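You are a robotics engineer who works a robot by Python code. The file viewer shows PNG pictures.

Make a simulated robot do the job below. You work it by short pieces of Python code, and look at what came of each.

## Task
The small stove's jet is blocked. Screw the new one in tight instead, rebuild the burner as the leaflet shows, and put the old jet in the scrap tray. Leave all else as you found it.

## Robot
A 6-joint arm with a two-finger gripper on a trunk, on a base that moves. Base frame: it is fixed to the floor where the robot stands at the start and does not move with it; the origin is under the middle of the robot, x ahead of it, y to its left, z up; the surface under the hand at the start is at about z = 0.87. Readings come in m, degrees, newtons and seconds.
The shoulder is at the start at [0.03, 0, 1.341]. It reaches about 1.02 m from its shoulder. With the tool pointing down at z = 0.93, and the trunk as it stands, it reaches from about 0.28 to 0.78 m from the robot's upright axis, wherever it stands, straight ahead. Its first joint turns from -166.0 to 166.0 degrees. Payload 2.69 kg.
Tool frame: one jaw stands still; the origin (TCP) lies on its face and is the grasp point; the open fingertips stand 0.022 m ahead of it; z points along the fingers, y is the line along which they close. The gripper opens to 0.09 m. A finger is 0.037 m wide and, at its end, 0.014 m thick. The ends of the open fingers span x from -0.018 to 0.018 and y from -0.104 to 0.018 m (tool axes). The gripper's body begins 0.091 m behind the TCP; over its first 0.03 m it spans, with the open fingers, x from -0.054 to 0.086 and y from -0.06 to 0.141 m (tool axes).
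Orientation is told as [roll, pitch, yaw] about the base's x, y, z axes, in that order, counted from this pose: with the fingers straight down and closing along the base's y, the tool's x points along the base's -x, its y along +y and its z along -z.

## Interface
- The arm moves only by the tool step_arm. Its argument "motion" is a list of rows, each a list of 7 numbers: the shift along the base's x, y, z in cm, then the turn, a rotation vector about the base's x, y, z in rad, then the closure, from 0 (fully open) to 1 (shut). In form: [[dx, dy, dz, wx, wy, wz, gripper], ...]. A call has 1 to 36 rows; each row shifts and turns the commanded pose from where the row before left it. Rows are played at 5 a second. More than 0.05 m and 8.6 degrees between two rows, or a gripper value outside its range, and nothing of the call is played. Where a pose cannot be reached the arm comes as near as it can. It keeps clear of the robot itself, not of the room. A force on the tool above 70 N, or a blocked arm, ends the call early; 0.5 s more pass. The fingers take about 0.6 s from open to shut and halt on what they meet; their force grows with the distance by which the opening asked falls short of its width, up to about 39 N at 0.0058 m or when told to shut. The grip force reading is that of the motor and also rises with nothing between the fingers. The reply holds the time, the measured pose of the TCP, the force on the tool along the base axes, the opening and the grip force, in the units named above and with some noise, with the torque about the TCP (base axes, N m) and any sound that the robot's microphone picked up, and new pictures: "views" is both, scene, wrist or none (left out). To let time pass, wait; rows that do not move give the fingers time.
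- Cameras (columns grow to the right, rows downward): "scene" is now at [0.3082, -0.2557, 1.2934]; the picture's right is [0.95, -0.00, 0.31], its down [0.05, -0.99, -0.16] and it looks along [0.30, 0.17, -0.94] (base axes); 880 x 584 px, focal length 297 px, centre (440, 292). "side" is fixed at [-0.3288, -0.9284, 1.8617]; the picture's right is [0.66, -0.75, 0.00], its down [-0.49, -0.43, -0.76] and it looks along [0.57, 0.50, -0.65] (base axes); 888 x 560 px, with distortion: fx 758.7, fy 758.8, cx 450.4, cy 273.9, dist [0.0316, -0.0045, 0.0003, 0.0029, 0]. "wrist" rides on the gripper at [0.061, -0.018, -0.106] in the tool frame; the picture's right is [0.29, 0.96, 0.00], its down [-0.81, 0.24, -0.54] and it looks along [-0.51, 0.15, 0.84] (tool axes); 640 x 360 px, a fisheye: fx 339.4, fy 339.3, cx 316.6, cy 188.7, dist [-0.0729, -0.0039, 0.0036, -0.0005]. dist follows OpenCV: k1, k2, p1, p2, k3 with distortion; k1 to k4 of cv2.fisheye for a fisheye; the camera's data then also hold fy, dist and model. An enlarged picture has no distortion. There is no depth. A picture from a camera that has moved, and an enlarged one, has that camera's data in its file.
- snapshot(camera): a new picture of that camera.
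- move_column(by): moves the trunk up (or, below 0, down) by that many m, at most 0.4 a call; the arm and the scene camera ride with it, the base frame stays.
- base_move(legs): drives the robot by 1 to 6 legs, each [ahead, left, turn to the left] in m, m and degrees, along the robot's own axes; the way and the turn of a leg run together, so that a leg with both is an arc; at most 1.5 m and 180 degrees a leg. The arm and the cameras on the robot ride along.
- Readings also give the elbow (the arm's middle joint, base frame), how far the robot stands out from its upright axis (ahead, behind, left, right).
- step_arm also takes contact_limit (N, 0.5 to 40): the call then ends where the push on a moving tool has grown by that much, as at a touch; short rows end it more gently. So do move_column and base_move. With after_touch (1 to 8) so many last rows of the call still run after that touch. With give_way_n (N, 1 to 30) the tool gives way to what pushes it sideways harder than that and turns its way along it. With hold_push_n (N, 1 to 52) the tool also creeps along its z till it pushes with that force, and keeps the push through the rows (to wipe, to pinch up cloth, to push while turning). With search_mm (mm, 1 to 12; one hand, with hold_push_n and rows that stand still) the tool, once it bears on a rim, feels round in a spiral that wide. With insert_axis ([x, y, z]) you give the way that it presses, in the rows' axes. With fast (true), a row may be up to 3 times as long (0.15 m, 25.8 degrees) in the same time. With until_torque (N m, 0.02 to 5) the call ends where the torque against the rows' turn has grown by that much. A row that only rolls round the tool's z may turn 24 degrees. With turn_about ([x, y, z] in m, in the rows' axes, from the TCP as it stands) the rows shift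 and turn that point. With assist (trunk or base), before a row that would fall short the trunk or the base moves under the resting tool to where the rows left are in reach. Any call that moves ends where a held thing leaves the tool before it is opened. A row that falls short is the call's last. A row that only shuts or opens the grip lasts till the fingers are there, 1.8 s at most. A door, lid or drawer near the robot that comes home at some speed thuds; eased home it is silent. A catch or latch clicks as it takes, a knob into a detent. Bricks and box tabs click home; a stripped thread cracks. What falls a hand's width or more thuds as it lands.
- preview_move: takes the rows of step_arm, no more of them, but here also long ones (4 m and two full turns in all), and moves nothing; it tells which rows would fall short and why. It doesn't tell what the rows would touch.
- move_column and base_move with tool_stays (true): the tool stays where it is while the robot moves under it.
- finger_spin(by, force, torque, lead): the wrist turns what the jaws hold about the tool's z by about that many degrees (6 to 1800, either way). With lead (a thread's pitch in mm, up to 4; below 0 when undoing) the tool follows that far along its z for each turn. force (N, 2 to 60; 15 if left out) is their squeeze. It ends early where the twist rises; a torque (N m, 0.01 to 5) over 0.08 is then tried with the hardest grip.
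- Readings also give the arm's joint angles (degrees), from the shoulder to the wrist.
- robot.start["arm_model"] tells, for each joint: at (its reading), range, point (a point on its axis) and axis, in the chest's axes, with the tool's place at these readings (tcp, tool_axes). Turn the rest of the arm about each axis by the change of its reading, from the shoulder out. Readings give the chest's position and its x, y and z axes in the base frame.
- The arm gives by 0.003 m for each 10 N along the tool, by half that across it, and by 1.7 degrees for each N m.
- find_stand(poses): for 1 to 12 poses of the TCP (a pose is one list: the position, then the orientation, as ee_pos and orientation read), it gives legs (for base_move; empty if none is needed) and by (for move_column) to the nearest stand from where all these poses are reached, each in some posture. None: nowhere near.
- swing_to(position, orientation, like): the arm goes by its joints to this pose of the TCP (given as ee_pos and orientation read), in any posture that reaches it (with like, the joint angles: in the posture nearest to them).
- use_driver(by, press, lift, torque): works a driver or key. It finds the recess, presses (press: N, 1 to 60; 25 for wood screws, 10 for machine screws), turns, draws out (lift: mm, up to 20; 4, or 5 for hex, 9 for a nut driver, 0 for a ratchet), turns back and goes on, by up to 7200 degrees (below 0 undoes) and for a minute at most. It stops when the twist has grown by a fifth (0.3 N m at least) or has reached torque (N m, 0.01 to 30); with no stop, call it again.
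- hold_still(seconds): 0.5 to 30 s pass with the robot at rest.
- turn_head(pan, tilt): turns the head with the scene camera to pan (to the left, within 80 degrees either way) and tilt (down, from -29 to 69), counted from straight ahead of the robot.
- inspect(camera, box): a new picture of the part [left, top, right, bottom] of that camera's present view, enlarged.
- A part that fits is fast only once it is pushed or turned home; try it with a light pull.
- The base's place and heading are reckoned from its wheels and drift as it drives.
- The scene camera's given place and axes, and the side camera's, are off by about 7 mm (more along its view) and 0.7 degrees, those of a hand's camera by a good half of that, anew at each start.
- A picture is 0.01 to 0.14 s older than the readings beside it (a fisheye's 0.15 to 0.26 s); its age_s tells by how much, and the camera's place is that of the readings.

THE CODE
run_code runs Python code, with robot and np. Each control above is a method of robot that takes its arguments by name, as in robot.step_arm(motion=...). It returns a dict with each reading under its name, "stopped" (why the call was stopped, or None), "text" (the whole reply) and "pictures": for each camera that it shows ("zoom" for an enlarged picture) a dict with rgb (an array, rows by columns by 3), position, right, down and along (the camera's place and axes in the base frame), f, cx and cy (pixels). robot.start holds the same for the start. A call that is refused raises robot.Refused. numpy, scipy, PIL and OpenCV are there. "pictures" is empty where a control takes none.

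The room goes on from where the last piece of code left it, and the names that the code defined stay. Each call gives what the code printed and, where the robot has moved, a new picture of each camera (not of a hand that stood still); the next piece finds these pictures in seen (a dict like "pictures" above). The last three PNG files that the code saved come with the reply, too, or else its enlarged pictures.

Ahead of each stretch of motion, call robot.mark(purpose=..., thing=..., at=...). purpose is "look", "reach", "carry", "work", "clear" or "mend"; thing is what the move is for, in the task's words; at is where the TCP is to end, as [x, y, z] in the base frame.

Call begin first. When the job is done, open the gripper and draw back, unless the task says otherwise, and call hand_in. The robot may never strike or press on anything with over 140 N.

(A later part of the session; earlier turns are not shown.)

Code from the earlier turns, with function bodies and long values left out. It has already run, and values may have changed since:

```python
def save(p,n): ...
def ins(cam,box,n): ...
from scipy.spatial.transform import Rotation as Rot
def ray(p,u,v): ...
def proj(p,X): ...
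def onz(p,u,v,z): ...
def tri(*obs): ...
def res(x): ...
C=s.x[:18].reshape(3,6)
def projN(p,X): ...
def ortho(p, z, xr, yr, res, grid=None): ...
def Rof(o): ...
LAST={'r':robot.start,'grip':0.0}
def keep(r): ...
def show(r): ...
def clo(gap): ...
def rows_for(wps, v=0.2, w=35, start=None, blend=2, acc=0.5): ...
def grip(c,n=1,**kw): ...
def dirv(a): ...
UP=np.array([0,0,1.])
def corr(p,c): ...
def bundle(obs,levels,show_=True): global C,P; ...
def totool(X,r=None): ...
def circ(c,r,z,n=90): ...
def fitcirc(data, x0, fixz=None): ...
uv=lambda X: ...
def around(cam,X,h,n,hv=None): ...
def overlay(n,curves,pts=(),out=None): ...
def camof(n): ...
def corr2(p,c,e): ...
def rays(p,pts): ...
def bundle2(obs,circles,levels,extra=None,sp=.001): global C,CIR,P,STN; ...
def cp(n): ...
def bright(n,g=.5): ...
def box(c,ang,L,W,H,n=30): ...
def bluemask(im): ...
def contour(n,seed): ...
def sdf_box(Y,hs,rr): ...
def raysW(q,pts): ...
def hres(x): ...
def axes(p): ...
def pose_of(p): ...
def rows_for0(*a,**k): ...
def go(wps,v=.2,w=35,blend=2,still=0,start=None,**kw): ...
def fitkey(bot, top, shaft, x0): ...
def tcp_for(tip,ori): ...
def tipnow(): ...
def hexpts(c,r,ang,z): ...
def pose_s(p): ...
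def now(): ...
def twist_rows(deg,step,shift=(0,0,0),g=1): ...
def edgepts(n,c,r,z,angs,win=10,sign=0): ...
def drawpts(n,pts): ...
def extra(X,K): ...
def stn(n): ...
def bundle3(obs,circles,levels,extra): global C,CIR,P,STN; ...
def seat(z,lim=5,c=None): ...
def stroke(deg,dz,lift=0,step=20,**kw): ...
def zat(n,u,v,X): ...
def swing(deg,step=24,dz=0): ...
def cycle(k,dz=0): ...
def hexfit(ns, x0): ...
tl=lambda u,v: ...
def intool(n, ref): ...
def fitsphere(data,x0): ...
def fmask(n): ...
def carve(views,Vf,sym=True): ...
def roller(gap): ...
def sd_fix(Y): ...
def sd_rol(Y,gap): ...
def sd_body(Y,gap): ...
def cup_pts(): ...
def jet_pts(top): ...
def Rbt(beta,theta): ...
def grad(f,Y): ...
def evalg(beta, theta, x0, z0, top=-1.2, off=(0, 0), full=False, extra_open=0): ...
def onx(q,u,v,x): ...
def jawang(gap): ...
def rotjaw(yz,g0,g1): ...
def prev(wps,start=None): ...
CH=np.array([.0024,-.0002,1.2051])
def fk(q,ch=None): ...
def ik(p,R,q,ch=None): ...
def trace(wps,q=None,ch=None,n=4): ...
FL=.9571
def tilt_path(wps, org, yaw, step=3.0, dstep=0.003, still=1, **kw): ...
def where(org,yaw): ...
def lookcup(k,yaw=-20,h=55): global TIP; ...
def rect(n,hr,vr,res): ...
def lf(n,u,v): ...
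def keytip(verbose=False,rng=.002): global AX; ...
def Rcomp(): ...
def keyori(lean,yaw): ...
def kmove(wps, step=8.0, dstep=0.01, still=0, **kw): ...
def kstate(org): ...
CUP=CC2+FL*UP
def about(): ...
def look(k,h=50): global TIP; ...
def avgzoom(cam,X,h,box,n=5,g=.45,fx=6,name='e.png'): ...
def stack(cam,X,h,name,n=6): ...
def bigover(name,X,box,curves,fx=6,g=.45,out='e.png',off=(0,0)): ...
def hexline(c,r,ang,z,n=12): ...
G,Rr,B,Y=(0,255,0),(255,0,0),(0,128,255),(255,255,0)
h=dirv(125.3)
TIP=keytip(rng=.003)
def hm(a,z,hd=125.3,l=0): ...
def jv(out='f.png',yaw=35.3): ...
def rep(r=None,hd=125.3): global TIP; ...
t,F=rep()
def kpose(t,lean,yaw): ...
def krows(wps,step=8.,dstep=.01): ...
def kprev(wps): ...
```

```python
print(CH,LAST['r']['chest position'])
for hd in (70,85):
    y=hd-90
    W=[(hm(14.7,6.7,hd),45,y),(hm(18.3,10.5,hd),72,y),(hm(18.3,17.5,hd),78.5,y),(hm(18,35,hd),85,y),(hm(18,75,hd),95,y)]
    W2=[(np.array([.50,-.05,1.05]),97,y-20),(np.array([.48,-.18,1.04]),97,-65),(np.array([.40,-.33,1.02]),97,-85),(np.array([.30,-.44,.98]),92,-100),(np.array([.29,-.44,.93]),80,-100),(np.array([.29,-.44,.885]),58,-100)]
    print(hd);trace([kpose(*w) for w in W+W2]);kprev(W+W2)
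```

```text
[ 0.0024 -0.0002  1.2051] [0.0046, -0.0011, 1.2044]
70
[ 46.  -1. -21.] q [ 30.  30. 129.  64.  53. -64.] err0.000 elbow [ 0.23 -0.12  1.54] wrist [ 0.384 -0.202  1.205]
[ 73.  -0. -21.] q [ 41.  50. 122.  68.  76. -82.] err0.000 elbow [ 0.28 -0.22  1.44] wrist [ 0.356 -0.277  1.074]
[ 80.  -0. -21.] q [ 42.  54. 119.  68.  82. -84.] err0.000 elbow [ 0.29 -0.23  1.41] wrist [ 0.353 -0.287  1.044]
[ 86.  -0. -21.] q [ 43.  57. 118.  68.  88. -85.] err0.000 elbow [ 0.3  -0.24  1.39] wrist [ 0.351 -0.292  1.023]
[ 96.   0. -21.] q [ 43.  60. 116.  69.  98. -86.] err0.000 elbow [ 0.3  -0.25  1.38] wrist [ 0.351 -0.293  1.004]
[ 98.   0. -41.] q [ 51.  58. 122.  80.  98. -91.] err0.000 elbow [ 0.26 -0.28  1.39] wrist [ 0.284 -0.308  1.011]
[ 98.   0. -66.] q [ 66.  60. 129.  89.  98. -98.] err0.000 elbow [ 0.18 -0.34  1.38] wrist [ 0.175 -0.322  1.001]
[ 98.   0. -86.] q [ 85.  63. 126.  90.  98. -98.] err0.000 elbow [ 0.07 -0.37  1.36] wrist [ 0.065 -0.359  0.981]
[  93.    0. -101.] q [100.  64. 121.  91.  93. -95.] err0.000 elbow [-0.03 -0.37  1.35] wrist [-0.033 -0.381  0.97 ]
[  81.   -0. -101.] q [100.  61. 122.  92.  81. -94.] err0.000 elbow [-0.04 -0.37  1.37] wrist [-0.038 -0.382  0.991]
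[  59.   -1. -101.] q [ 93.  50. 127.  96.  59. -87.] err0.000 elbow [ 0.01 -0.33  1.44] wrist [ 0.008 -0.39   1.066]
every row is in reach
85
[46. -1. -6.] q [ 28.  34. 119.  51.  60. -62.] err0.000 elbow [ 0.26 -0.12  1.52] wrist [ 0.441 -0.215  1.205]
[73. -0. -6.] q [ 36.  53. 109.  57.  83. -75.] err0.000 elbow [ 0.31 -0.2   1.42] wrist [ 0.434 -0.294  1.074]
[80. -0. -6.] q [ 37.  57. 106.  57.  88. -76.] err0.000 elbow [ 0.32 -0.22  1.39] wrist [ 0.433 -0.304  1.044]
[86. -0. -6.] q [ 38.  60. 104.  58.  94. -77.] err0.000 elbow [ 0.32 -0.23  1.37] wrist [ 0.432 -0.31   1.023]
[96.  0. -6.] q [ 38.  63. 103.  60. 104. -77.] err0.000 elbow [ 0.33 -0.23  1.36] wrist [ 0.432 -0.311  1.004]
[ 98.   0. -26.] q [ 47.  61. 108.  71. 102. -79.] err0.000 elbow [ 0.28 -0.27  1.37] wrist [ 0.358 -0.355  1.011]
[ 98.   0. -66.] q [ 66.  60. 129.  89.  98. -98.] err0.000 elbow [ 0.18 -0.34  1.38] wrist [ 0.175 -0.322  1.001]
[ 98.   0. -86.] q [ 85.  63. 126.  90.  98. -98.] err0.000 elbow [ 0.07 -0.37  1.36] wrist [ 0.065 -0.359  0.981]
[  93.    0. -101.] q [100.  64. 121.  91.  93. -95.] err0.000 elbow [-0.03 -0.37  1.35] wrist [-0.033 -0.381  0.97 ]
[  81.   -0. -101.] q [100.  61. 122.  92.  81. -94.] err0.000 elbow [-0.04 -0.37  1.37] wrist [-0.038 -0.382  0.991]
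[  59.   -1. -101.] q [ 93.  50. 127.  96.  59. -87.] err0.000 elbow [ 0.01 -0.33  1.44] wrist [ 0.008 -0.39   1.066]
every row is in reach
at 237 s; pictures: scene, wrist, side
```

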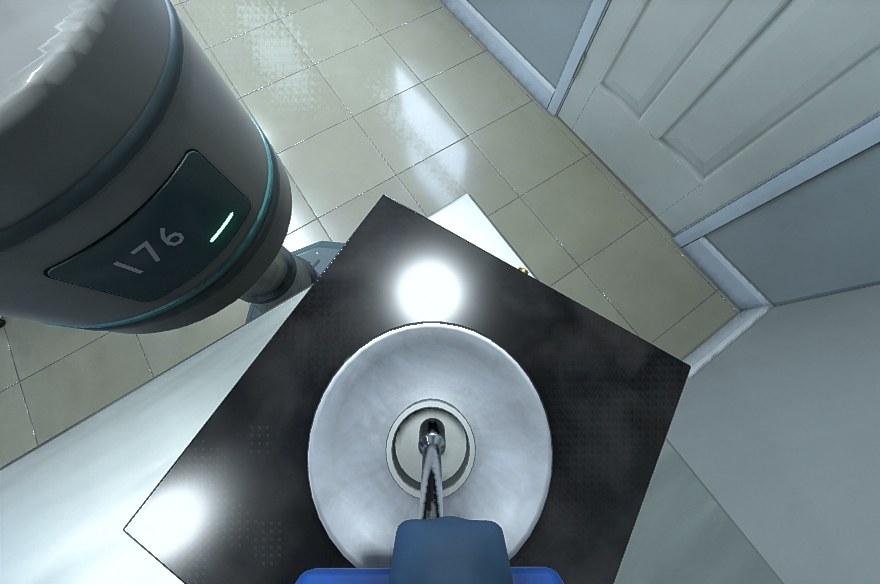

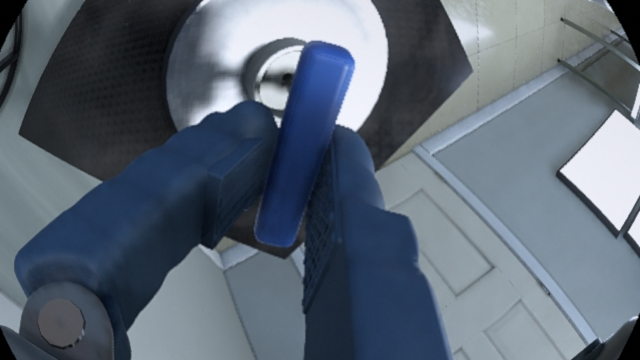

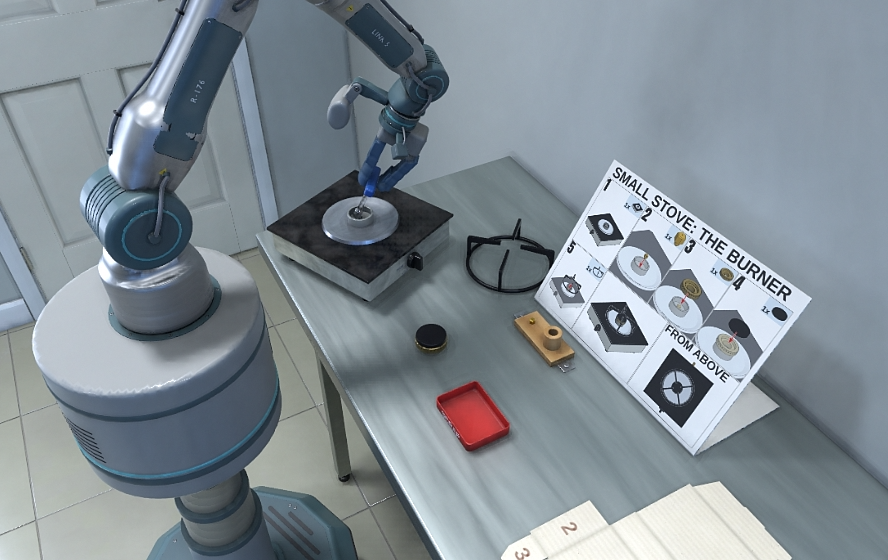

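```python
HD=80
robot.mark(purpose="carry",thing="old jet",at=list(map(float,kpose(hm(15.5,8,HD),58,HD-90)[0])))
r=kmove([(hm(10.5,5.5,110),31,20),(hm(12.3,6.2,95),38,5),(hm(14,7.0,HD),45,HD-90),(hm(15.3,8.2,HD),58,HD-90)],step=4.2,dstep=.003,still=2,contact_limit=3.5);t,F=rep(hd=HD)
stack('side',CUP+.008*UP,8,'d4');stack('scene',t,22,'s4');
```

```text
t 241.3 pos [0.4537, -0.0576, 1.0246] ori [59.2, -0.8, -11.4] F [0.0, -0.3, -0.4] T [0.0, 0.03, 0.01] gap 0.0167 gf 38.8 stopped None J [34.2, 40.4, 0.0, 119.8, 58.9, 68.1, -71.5]
    ['mean force: [0.07, -0.51, -1.04]', "joints allow a turn about the tool's z of: [240.0, -100.0]"]
t 241.3 along 16.9 lat -1.3 z 9.5 lean 58.7 pitch -0.0 yaw -10.1 TIP 7.5 -7.7| F along -0.49 lat 0.16 z -1.04 | T lat -0.01 along 0.03 z 0.01 | couple 0.06
at 241 s; pictures: scene, wrist, side, d4.png, s4.png
```

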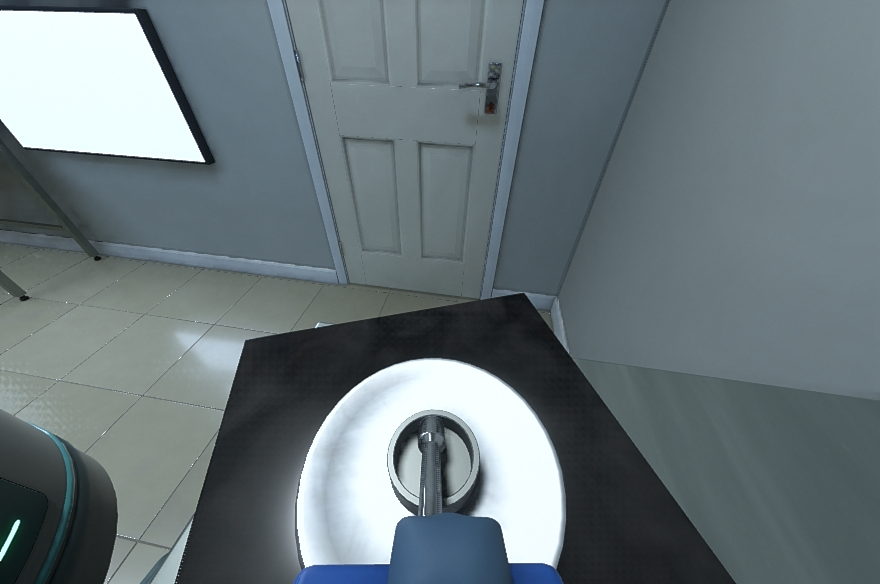

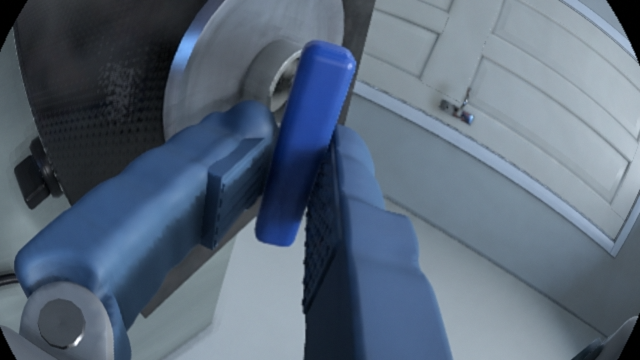

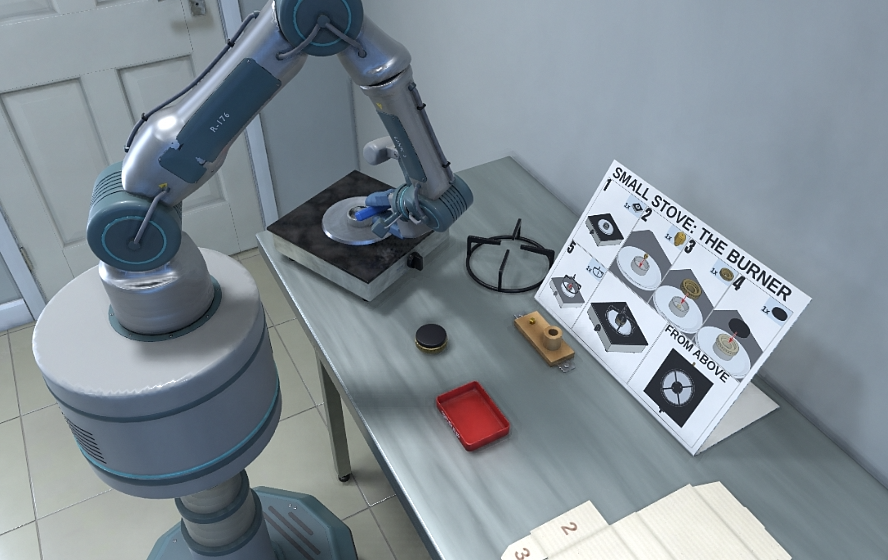

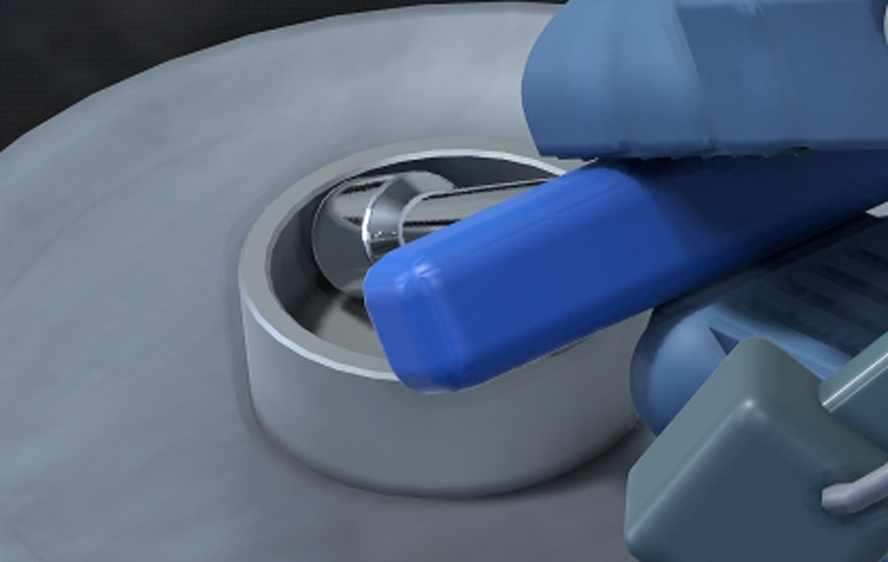

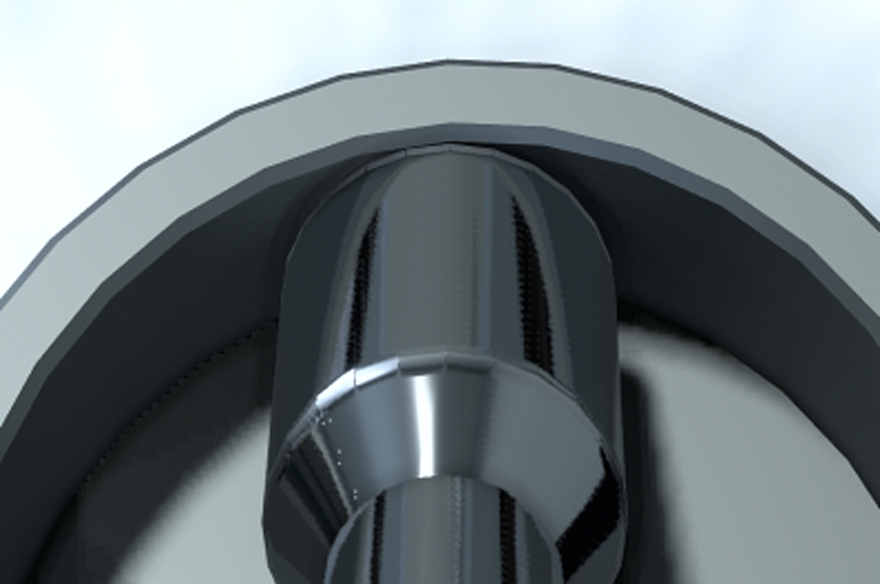

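```python
print(keytip(verbose=True,rng=.003))
q=cp('s4')
overlay('s4',[circ(CUP,.0218,.9703,200),circ(CUP,.0258,.9703,200),circ(CUP,.0218,FL,200)],out='o')
```

```text
[ 0.0075 -0.0077  0.1005]
at 241 s; pictures: k.png, o.png
```

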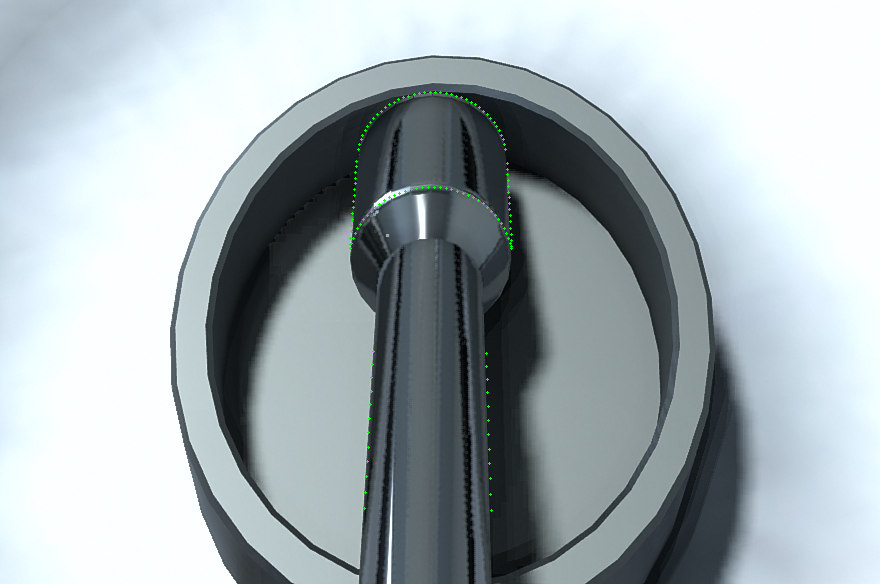

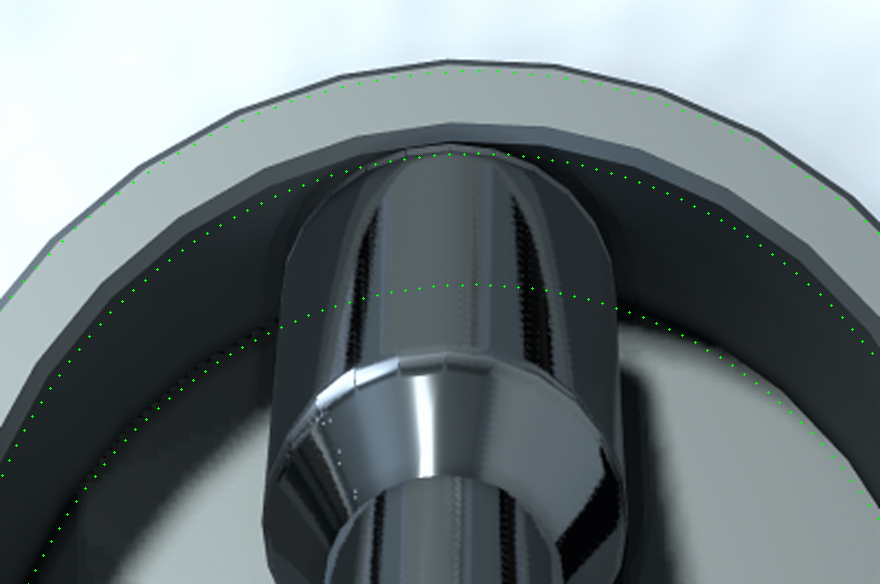

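```python
r=kmove([(hm(17.3,9.8,HD),66,HD-90),(hm(18,11.8,HD),72,HD-90),(hm(18.3,14.8,HD),76.5,HD-90)],step=2.5,dstep=.002,still=2,contact_limit=3.5);t,F=rep(hd=HD)
stack('scene',t,22,'s4');ins('wrist',[0,40,300,260],'w4');
```

```text
t 243.5 pos [0.4517, -0.0707, 1.0053] ori [77.1, -0.3, -11.6] F [-0.5, -0.3, -0.5] T [-0.07, -0.02, -0.01] gap 0.0167 gf 39.0 stopped None J [38.5, 53.6, 0.0, 112.9, 61.1, 83.3, -78.4]
    ['mean force: [0.23, -1.1, -0.61]', "joints allow a turn about the tool's z of: [250.0, -90.0]"]
t 243.5 along 18.4 lat 0.3 z 16.0 lean 76.6 pitch 0.1 yaw -10.1 TIP 7.5 -7.5| F along -1.04 lat 0.42 z -0.61 | T lat -0.07 along -0.03 z -0.01 | couple -0.04
at 244 s; pictures: scene, wrist, side, s4.png, w4.png
```

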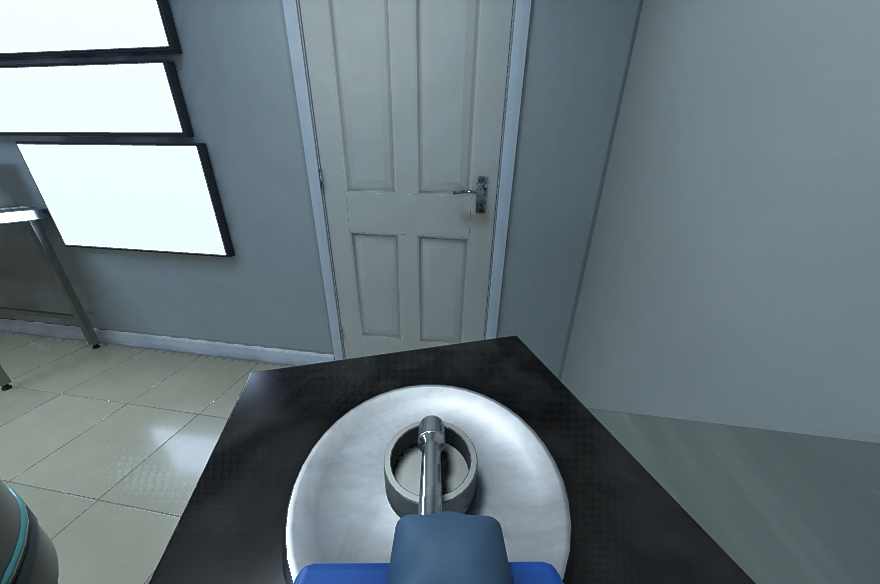

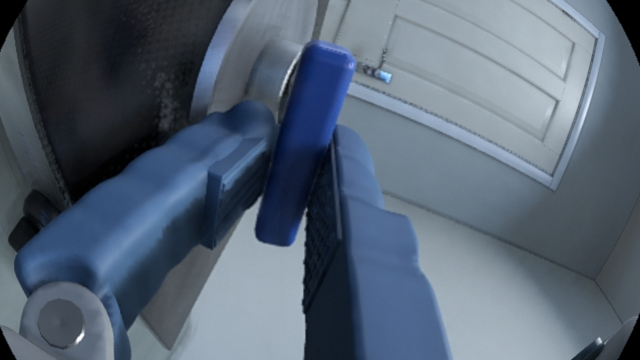

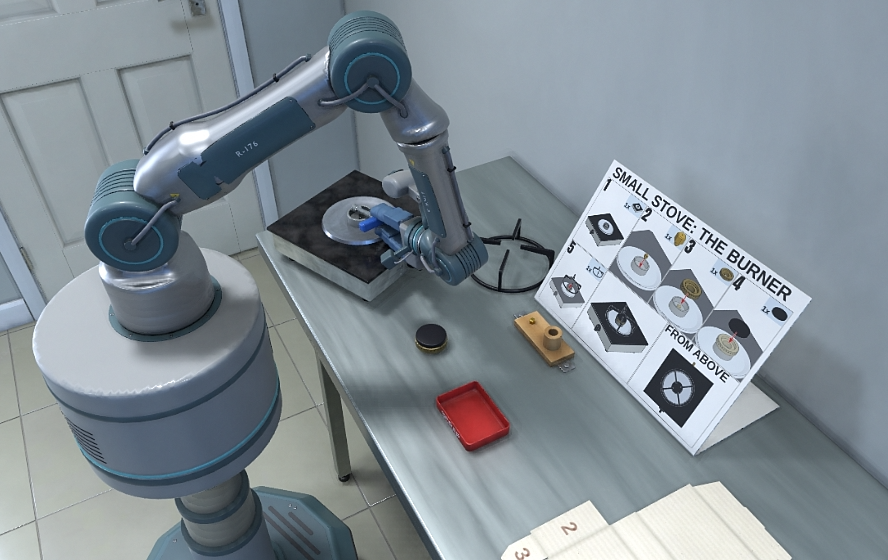

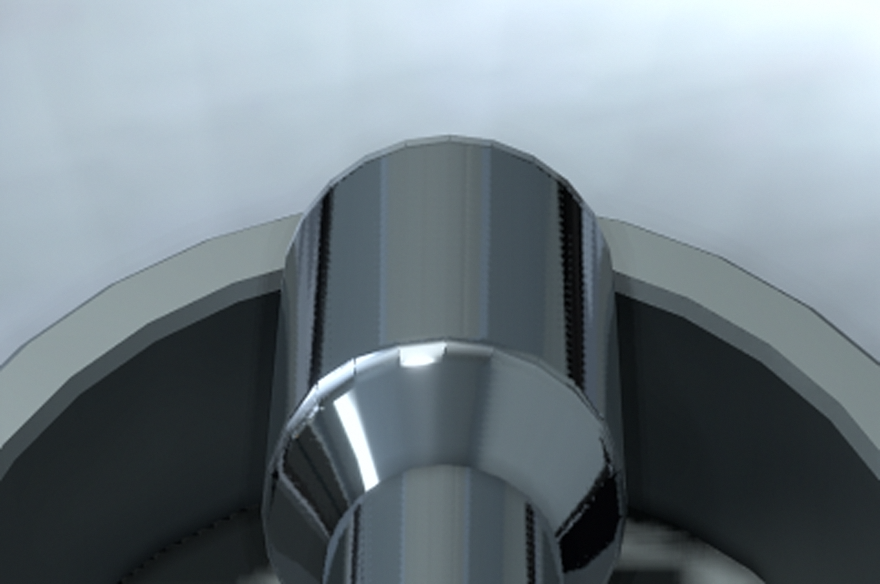

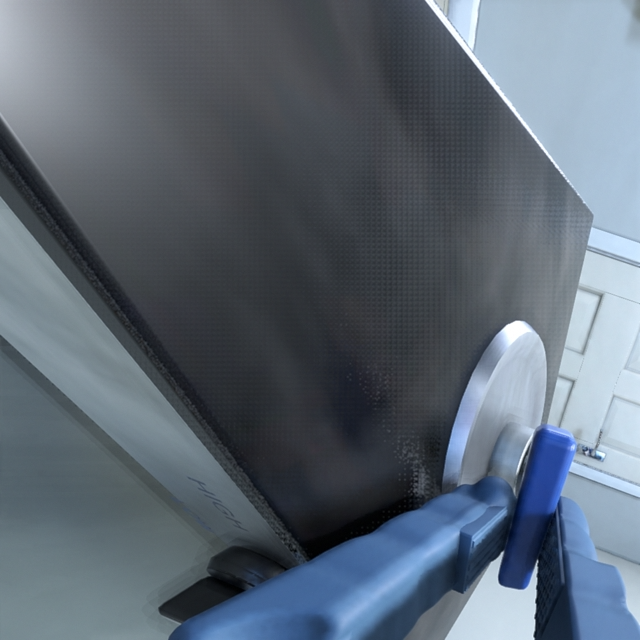

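```python
robot.mark(purpose="carry",thing="old jet",at=list(map(float,kpose(hm(45,95,HD),98,HD-90)[0])))
r=kmove([(hm(18.4,26,HD),80.5,HD-90),(hm(26,46,HD),86.5,HD-90),(hm(38,68,HD),92.5,HD-90),(hm(44,86,HD),96.5,HD-90),(hm(45,95,HD),98,HD-90)],step=8,dstep=.04,still=1);t,F=rep(hd=HD)
stack('side',CUP+.02*UP,45,'d4',n=1);
```

```text
t 245.0 pos [0.4575, -0.0502, 1.0448] ori [98.7, -0.1, -11.2] F [-0.3, 0.7, -0.5] T [-0.02, 0.03, -0.01] gap 0.0167 gf 39.2 stopped None J [36.3, 60.1, 0.0, 110.7, 66.5, 102.5, -81.7]
    ["joints allow a turn about the tool's z of: [250.0, -90.0]"]
t 245.0 along 45.5 lat 1.3 z 94.5 lean 98.5 pitch -0.2 yaw -9.6 TIP 7.7 -7.2| F along 0.64 lat -0.42 z -0.50 | T lat -0.02 along 0.03 z -0.01 | couple -0.03
at 245 s; pictures: scene, wrist, side, d4.png
```

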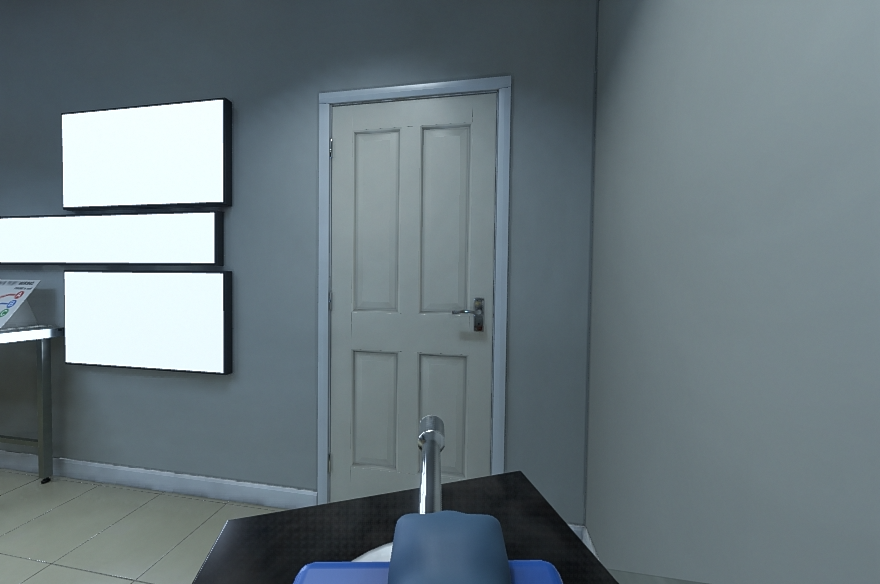

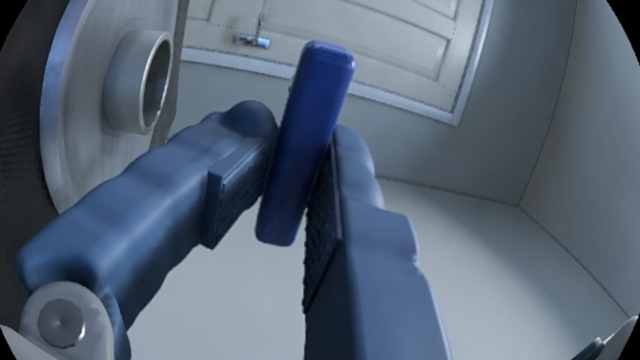

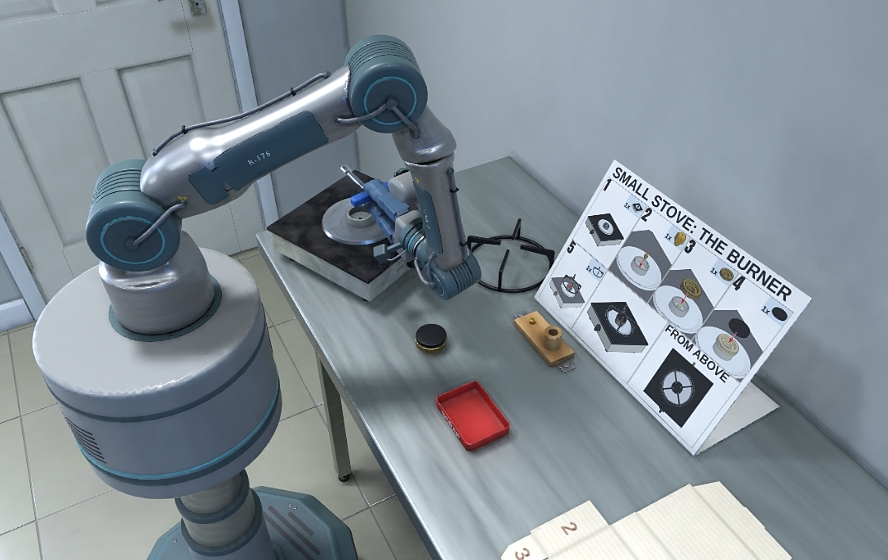

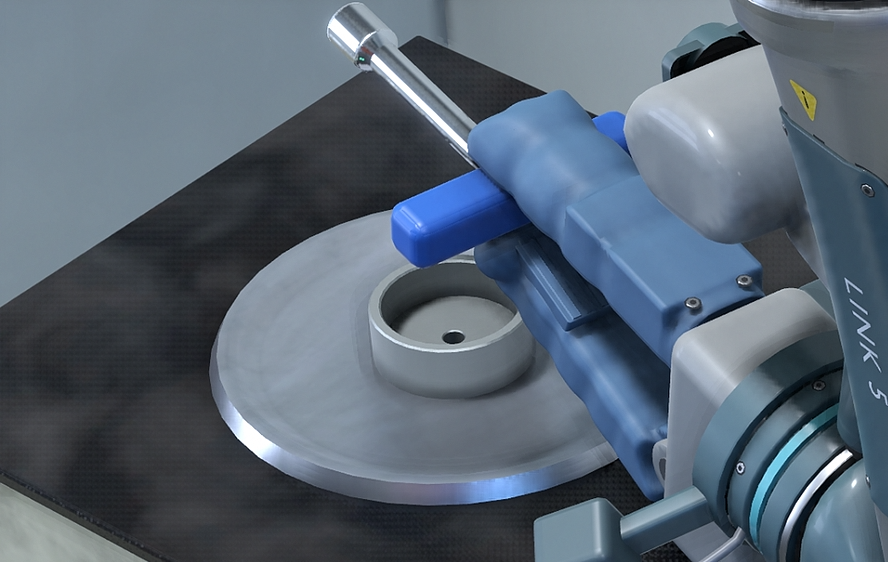

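```python
def kgo(wps,v=.18,w=35,still=1,ease=2,**kw):
    # smooth path of the socket's mouth through (pos,lean,yaw) waypoints
    from scipy.interpolate import PchipInterpolator as PI
    p,o=now();t=p+Rof(o)@TIP;e=(Rot.from_euler('xyz',o,degrees=True)*Rcomp().inv());piv=(Rof(o)@(TIP+[.0003,-.0008,0])).tolist()
    ee=e.as_euler('xyz',degrees=True);y0=ee[2]+360*np.round((wps[0][2]-ee[2])/360)
    K=np.array([[*t,ee[0],ee[1],y0]]+[[*a,b,0,c] for a,b,c in wps],float);D=np.diff(K,axis=0)
    dt=np.maximum(np.maximum(np.linalg.norm(D[:,:3],axis=1)/v,np.linalg.norm(D[:,3:],axis=1)/w),.05);T=np.r_[0,np.cumsum(dt)]
    f=PI(T,K);n=int(np.ceil(T[-1]/.2))+ease;sp=np.ones(n)
    for i in range(min(ease,n//2)):sp[i]=sp[-1-i]=(i+1)/(ease+1)
    s=np.r_[0,np.cumsum(sp)]/sp.sum()*T[-1];X=f(s);Rs=[Rot.from_euler('xyz',x[3:],degrees=True) for x in X]
    rows=[[*((X[i+1,:3]-X[i,:3])*100),*(Rs[i+1]*Rs[i].inv()).as_rotvec(),1] for i in range(n)]+[[0]*6+[1]]*still
    print(len(rows),'rows, max turn',max(np.degrees(np.linalg.norm(r_[3:6])) for r_ in rows),'max step',max(np.linalg.norm(r_[:3]) for r_ in rows))
    if kw.pop('dry',False):return rows
    r=keep(robot.step_arm(motion=rows,turn_about=piv,**kw));show(r);return r
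W=[(np.array([.50,-.05,1.065]),99,-38),(np.array([.48,-.18,1.06]),99,-65),(np.array([.40,-.33,1.03]),99,-85),(np.array([.305,-.43,.975]),97,-99),(np.array([.284,-.441,.925]),92,-100)]
kprev(W);trace([kpose(*w_) for w_ in W]);kgo(W,v=.16,w=30,dry=True);
```

```text
every row is in reach
[ 99.   0. -40.] q [ 50.  57. 121.  79.  99. -89.] err0.000 elbow [ 0.26 -0.28  1.39] wrist [ 0.292 -0.313  1.018]
[ 99.   0. -67.] q [ 66.  58. 130.  90.  99. -97.] err0.000 elbow [ 0.18 -0.33  1.39] wrist [ 0.175 -0.32   1.013]
[ 99.   0. -87.] q [ 84.  62. 126.  91.  99. -98.] err0.000 elbow [ 0.07 -0.37  1.36] wrist [ 0.066 -0.358  0.983]
[  97.    0. -101.] q [ 99.  69. 119.  91.  97. -97.] err0.000 elbow [-0.03 -0.39  1.32] wrist [-0.027 -0.376  0.94 ]
[  92.    0. -102.] q [102.  72. 115.  90.  92. -97.] err0.000 elbow [-0.05 -0.39  1.3 ] wrist [-0.049 -0.381  0.919]
24 rows, max turn 6.427654601992488 max step 3.5343059099017395
at 245 s; pictures: scene, wrist, side
```

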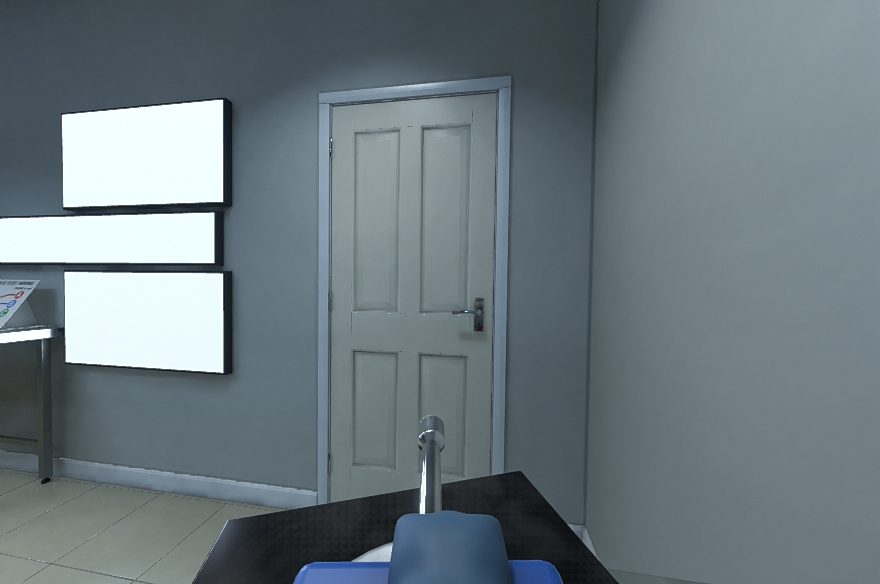

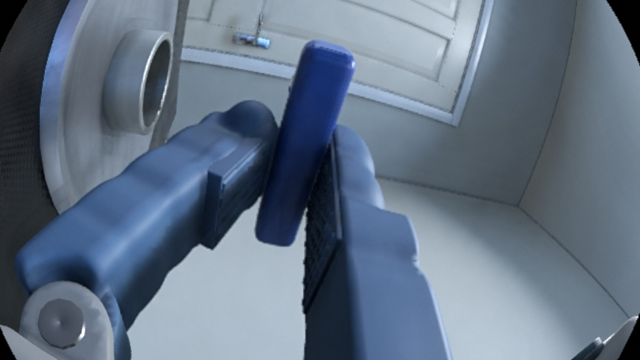

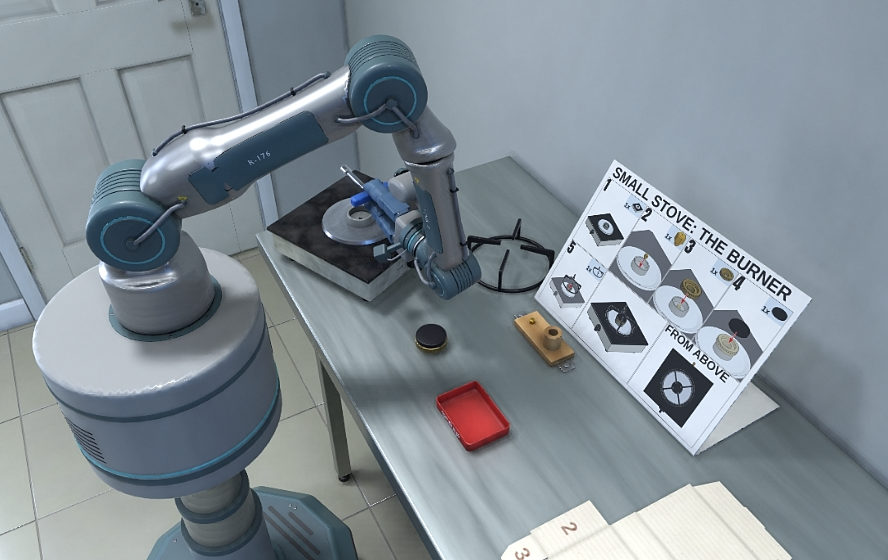

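```python
q=corr(robot.snapshot(camera='side')['pictures']['side'],C[camof('d')])
E=[onz(q,u,v,.869) for u,v in [(258,235),(340,388),(432,555)]];print([(round(e@dirv(-20),4),round(e@dirv(70),4)) for e in E])
W=[(np.array([.50,-.05,1.065]),99,-38),(np.array([.48,-.18,1.06]),99,-65),(np.array([.40,-.33,1.035]),99,-85),(np.array([.31,-.425,.985]),96,-99),(np.array([.284,-.441,.938]),89,-100)]
robot.mark(purpose="carry",thing="old jet",at=list(map(float,kpose(*W[-1])[0])))
r=kgo(W,v=.16,w=30)
t=tipnow();print(t);stack('side',t-.02*UP,50,'d4',n=1);
```

```text
[(np.float64(0.2556), np.float64(0.3247)), (np.float64(0.2471), np.float64(-0.1511)), (np.float64(0.2445), np.float64(-0.4942))]
24 rows, max turn 6.350602176758828 max step 3.395275985214514
t 250.8 pos [0.1804, -0.428, 0.9467] ori [89.0, 0.3, -101.6] F [0.4, 0.8, -0.8] T [0.0, 0.01, 0.01] gap 0.0167 gf 39.3 stopped None J [102.3, 66.6, 0.0, 119.6, 89.4, 88.9, -96.1]
    ["joints allow a turn about the tool's z of: [260.0, -70.0]"]
[ 0.2817 -0.4404  0.9377]
at 251 s; pictures: scene, wrist, side, d4.png
```

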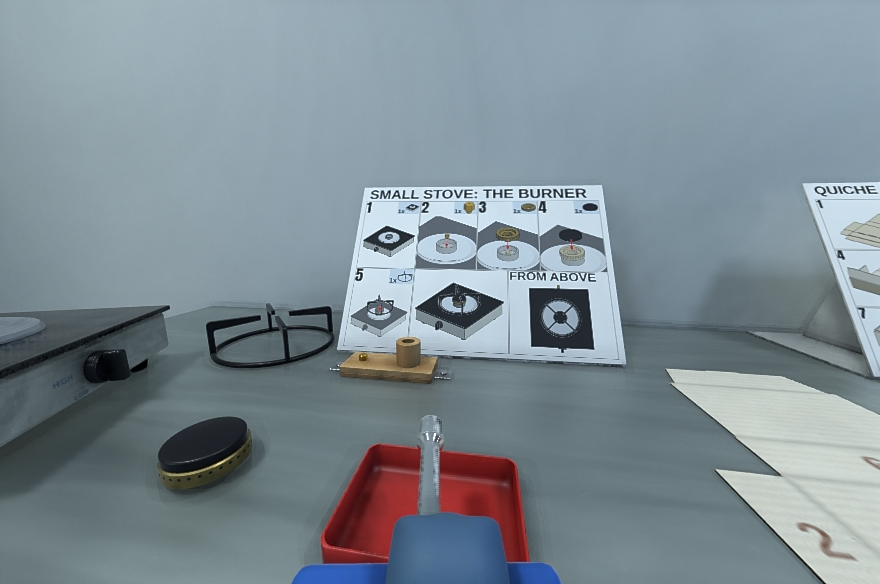

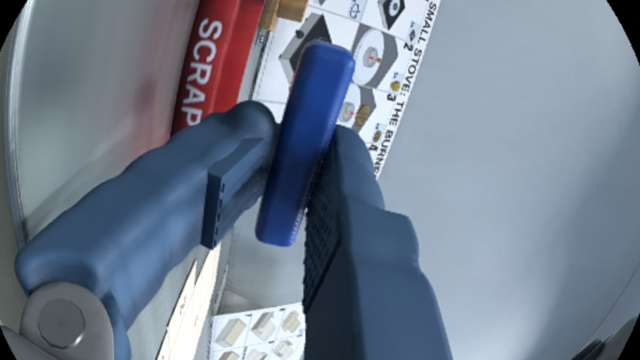

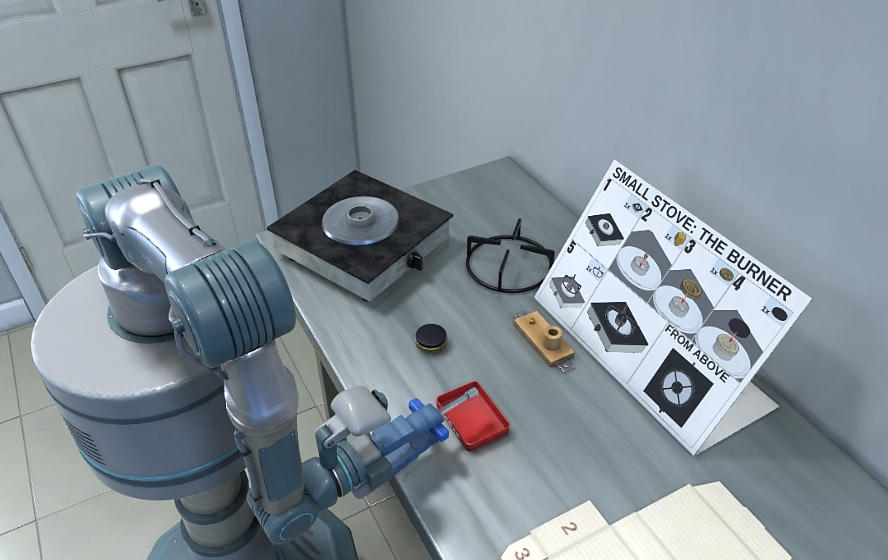

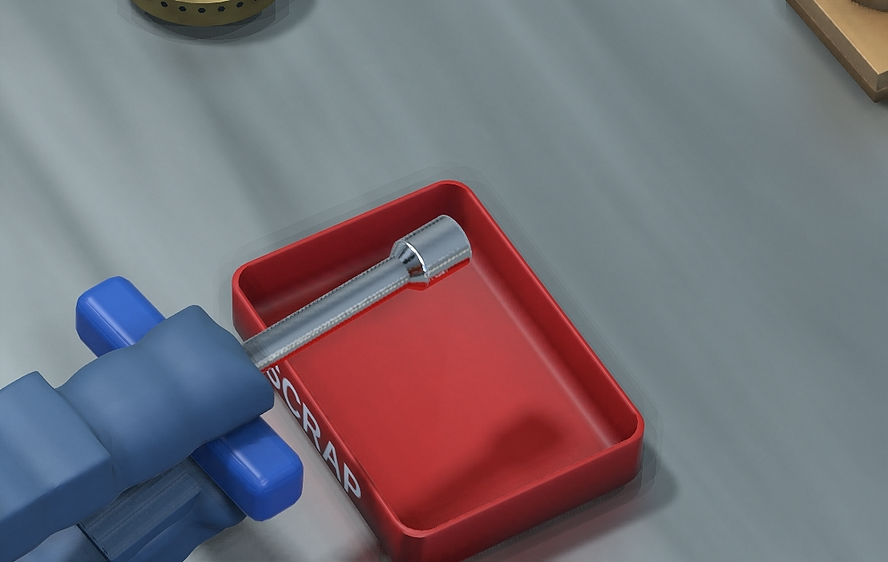

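```python
ins('scene',[335,180,630,370],'leaf');ins('scene',[335,335,415,388],'blk');
T0=np.array([.282,-.441,0])
robot.mark(purpose="carry",thing="old jet",at=list(map(float,kpose(T0+.906*UP,79,-100)[0])))
r=kgo([(T0+.906*UP,79,-100)],v=.06,w=15,still=3)
t=tipnow();print(t,kstate(T0));stack('side',t-.01*UP,30,'d4',n=1);
```

```text
9 rows, max turn 2.442172118339916 max step 0.7924655407689825
t 252.6 pos [0.1851, -0.4288, 0.9336] ori [79.4, -0.7, -101.6] F [0.2, -0.3, -1.3] T [0.01, 0.01, 0.02] gap 0.0167 gf 39.0 stopped None J [101.1, 63.0, 0.0, 122.0, 91.6, 79.6, -96.0]
    ['mean force: [-0.41, 0.45, -1.01]', "joints allow a turn about the tool's z of: [260.0, -70.0]"]
  mouth [  1.    0.1 906.4] key lean/pitch/yaw [  79.2   -0.4 -100. ] TIP [ 0.0077 -0.0072  0.1005]
[ 0.283  -0.4409  0.9064] (array([ 0.283 , -0.4409,  0.9064]), array([ 79.2148,  -0.4344, -99.9844]))
at 253 s; pictures: scene, wrist, side, leaf.png, blk.png, d4.png
```

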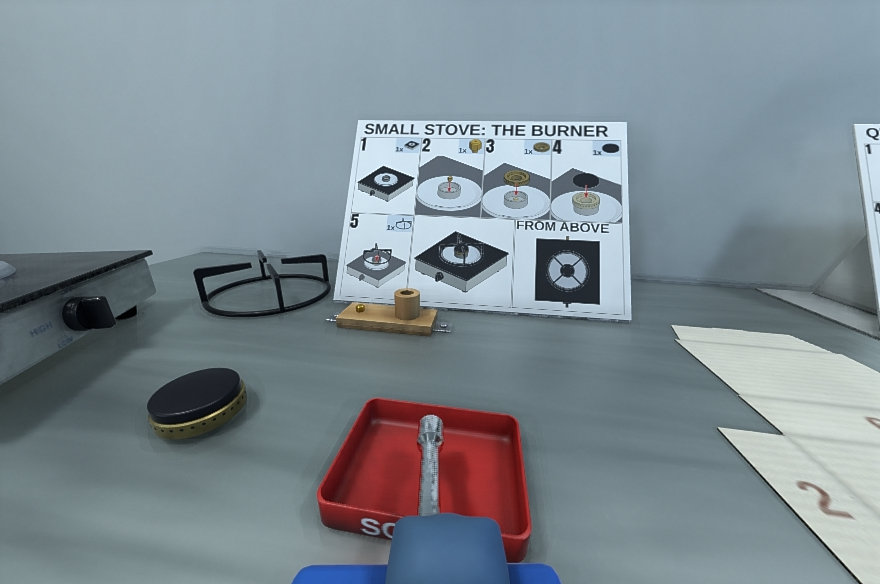

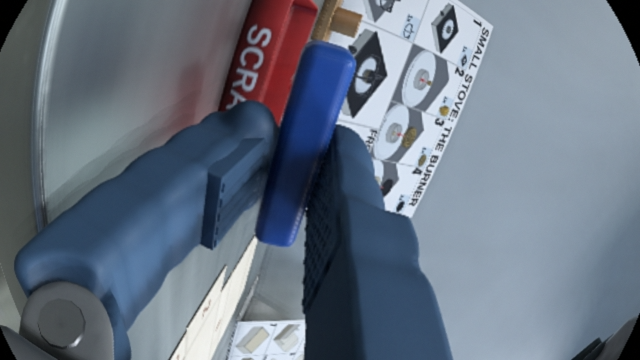

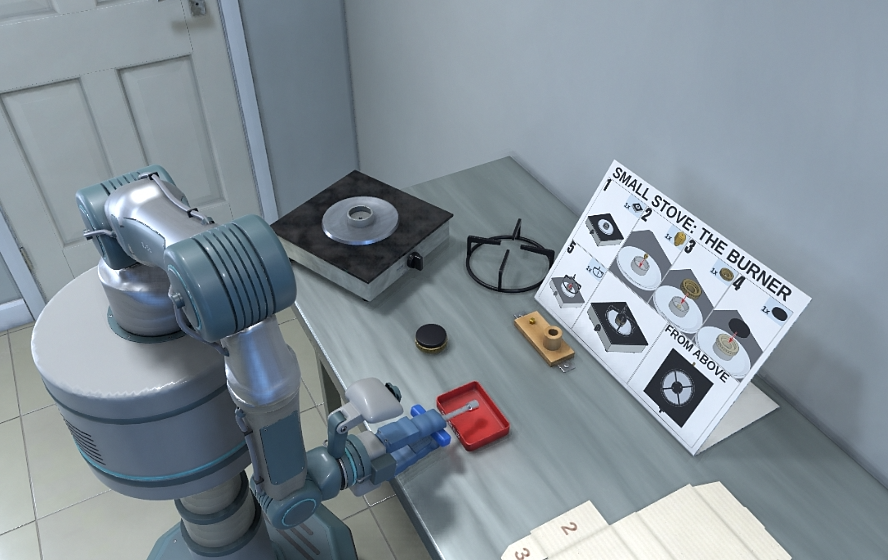

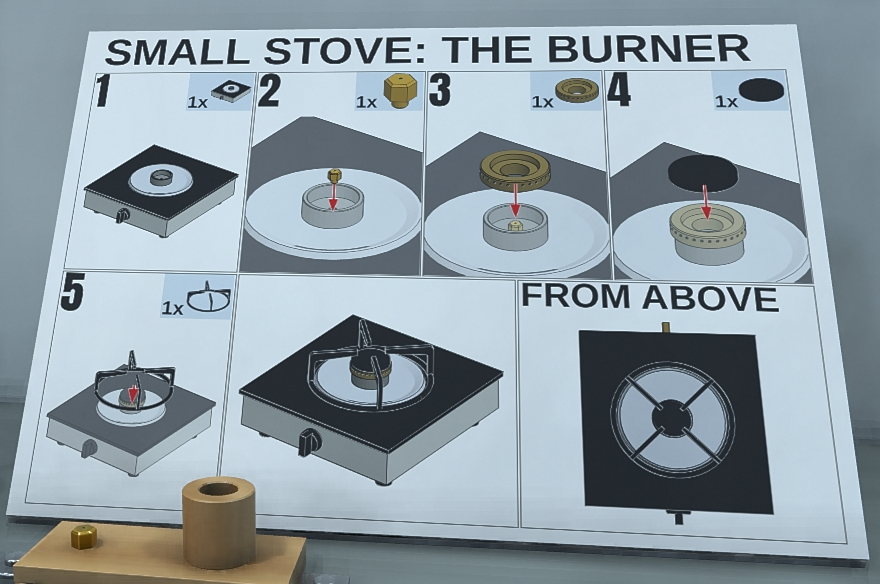

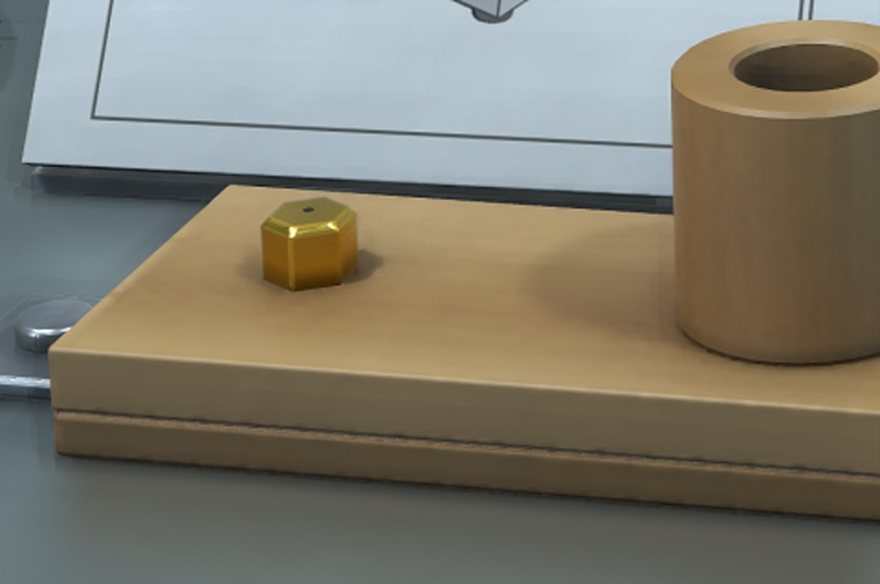

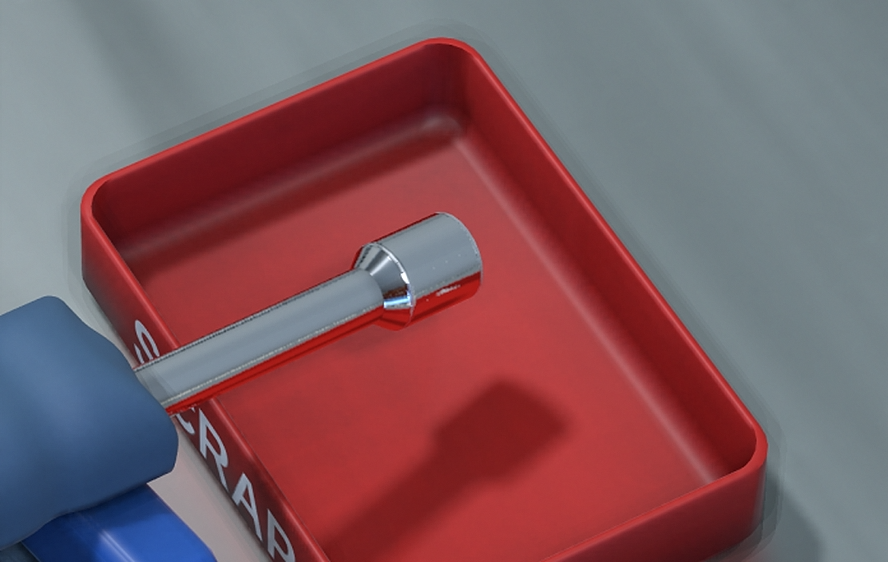

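```python
robot.mark(purpose="carry",thing="old jet",at=list(map(float,kpose(T0+.886*UP,65,-100)[0])))
r=kgo([(T0+.893*UP,74,-100)],v=.04,w=10,still=3,ease=1)
t=tipnow();kstate(T0);stack('side',t-.01*UP,30,'d4',n=1);
```

```text
7 rows, max turn 1.7443225031050753 max step 0.44919664780157037
t 254.1 pos [0.1876, -0.4296, 0.9286] ori [74.3, -0.6, -101.5] F [-0.2, 0.9, -1.0] T [0.01, 0.0, 0.02] gap 0.0167 gf 39.1 stopped None J [99.9, 60.4, 0.0, 123.4, 92.8, 74.4, -94.6]
    ['mean force: [-0.06, 0.05, -0.92]', "joints allow a turn about the tool's z of: [260.0, -70.0]"]
  mouth [  0.6  -0.7 893.5] key lean/pitch/yaw [  73.9   -0.1 -100. ] TIP [ 0.0077 -0.0072  0.1005]
at 254 s; pictures: scene, wrist, side, d4.png
```

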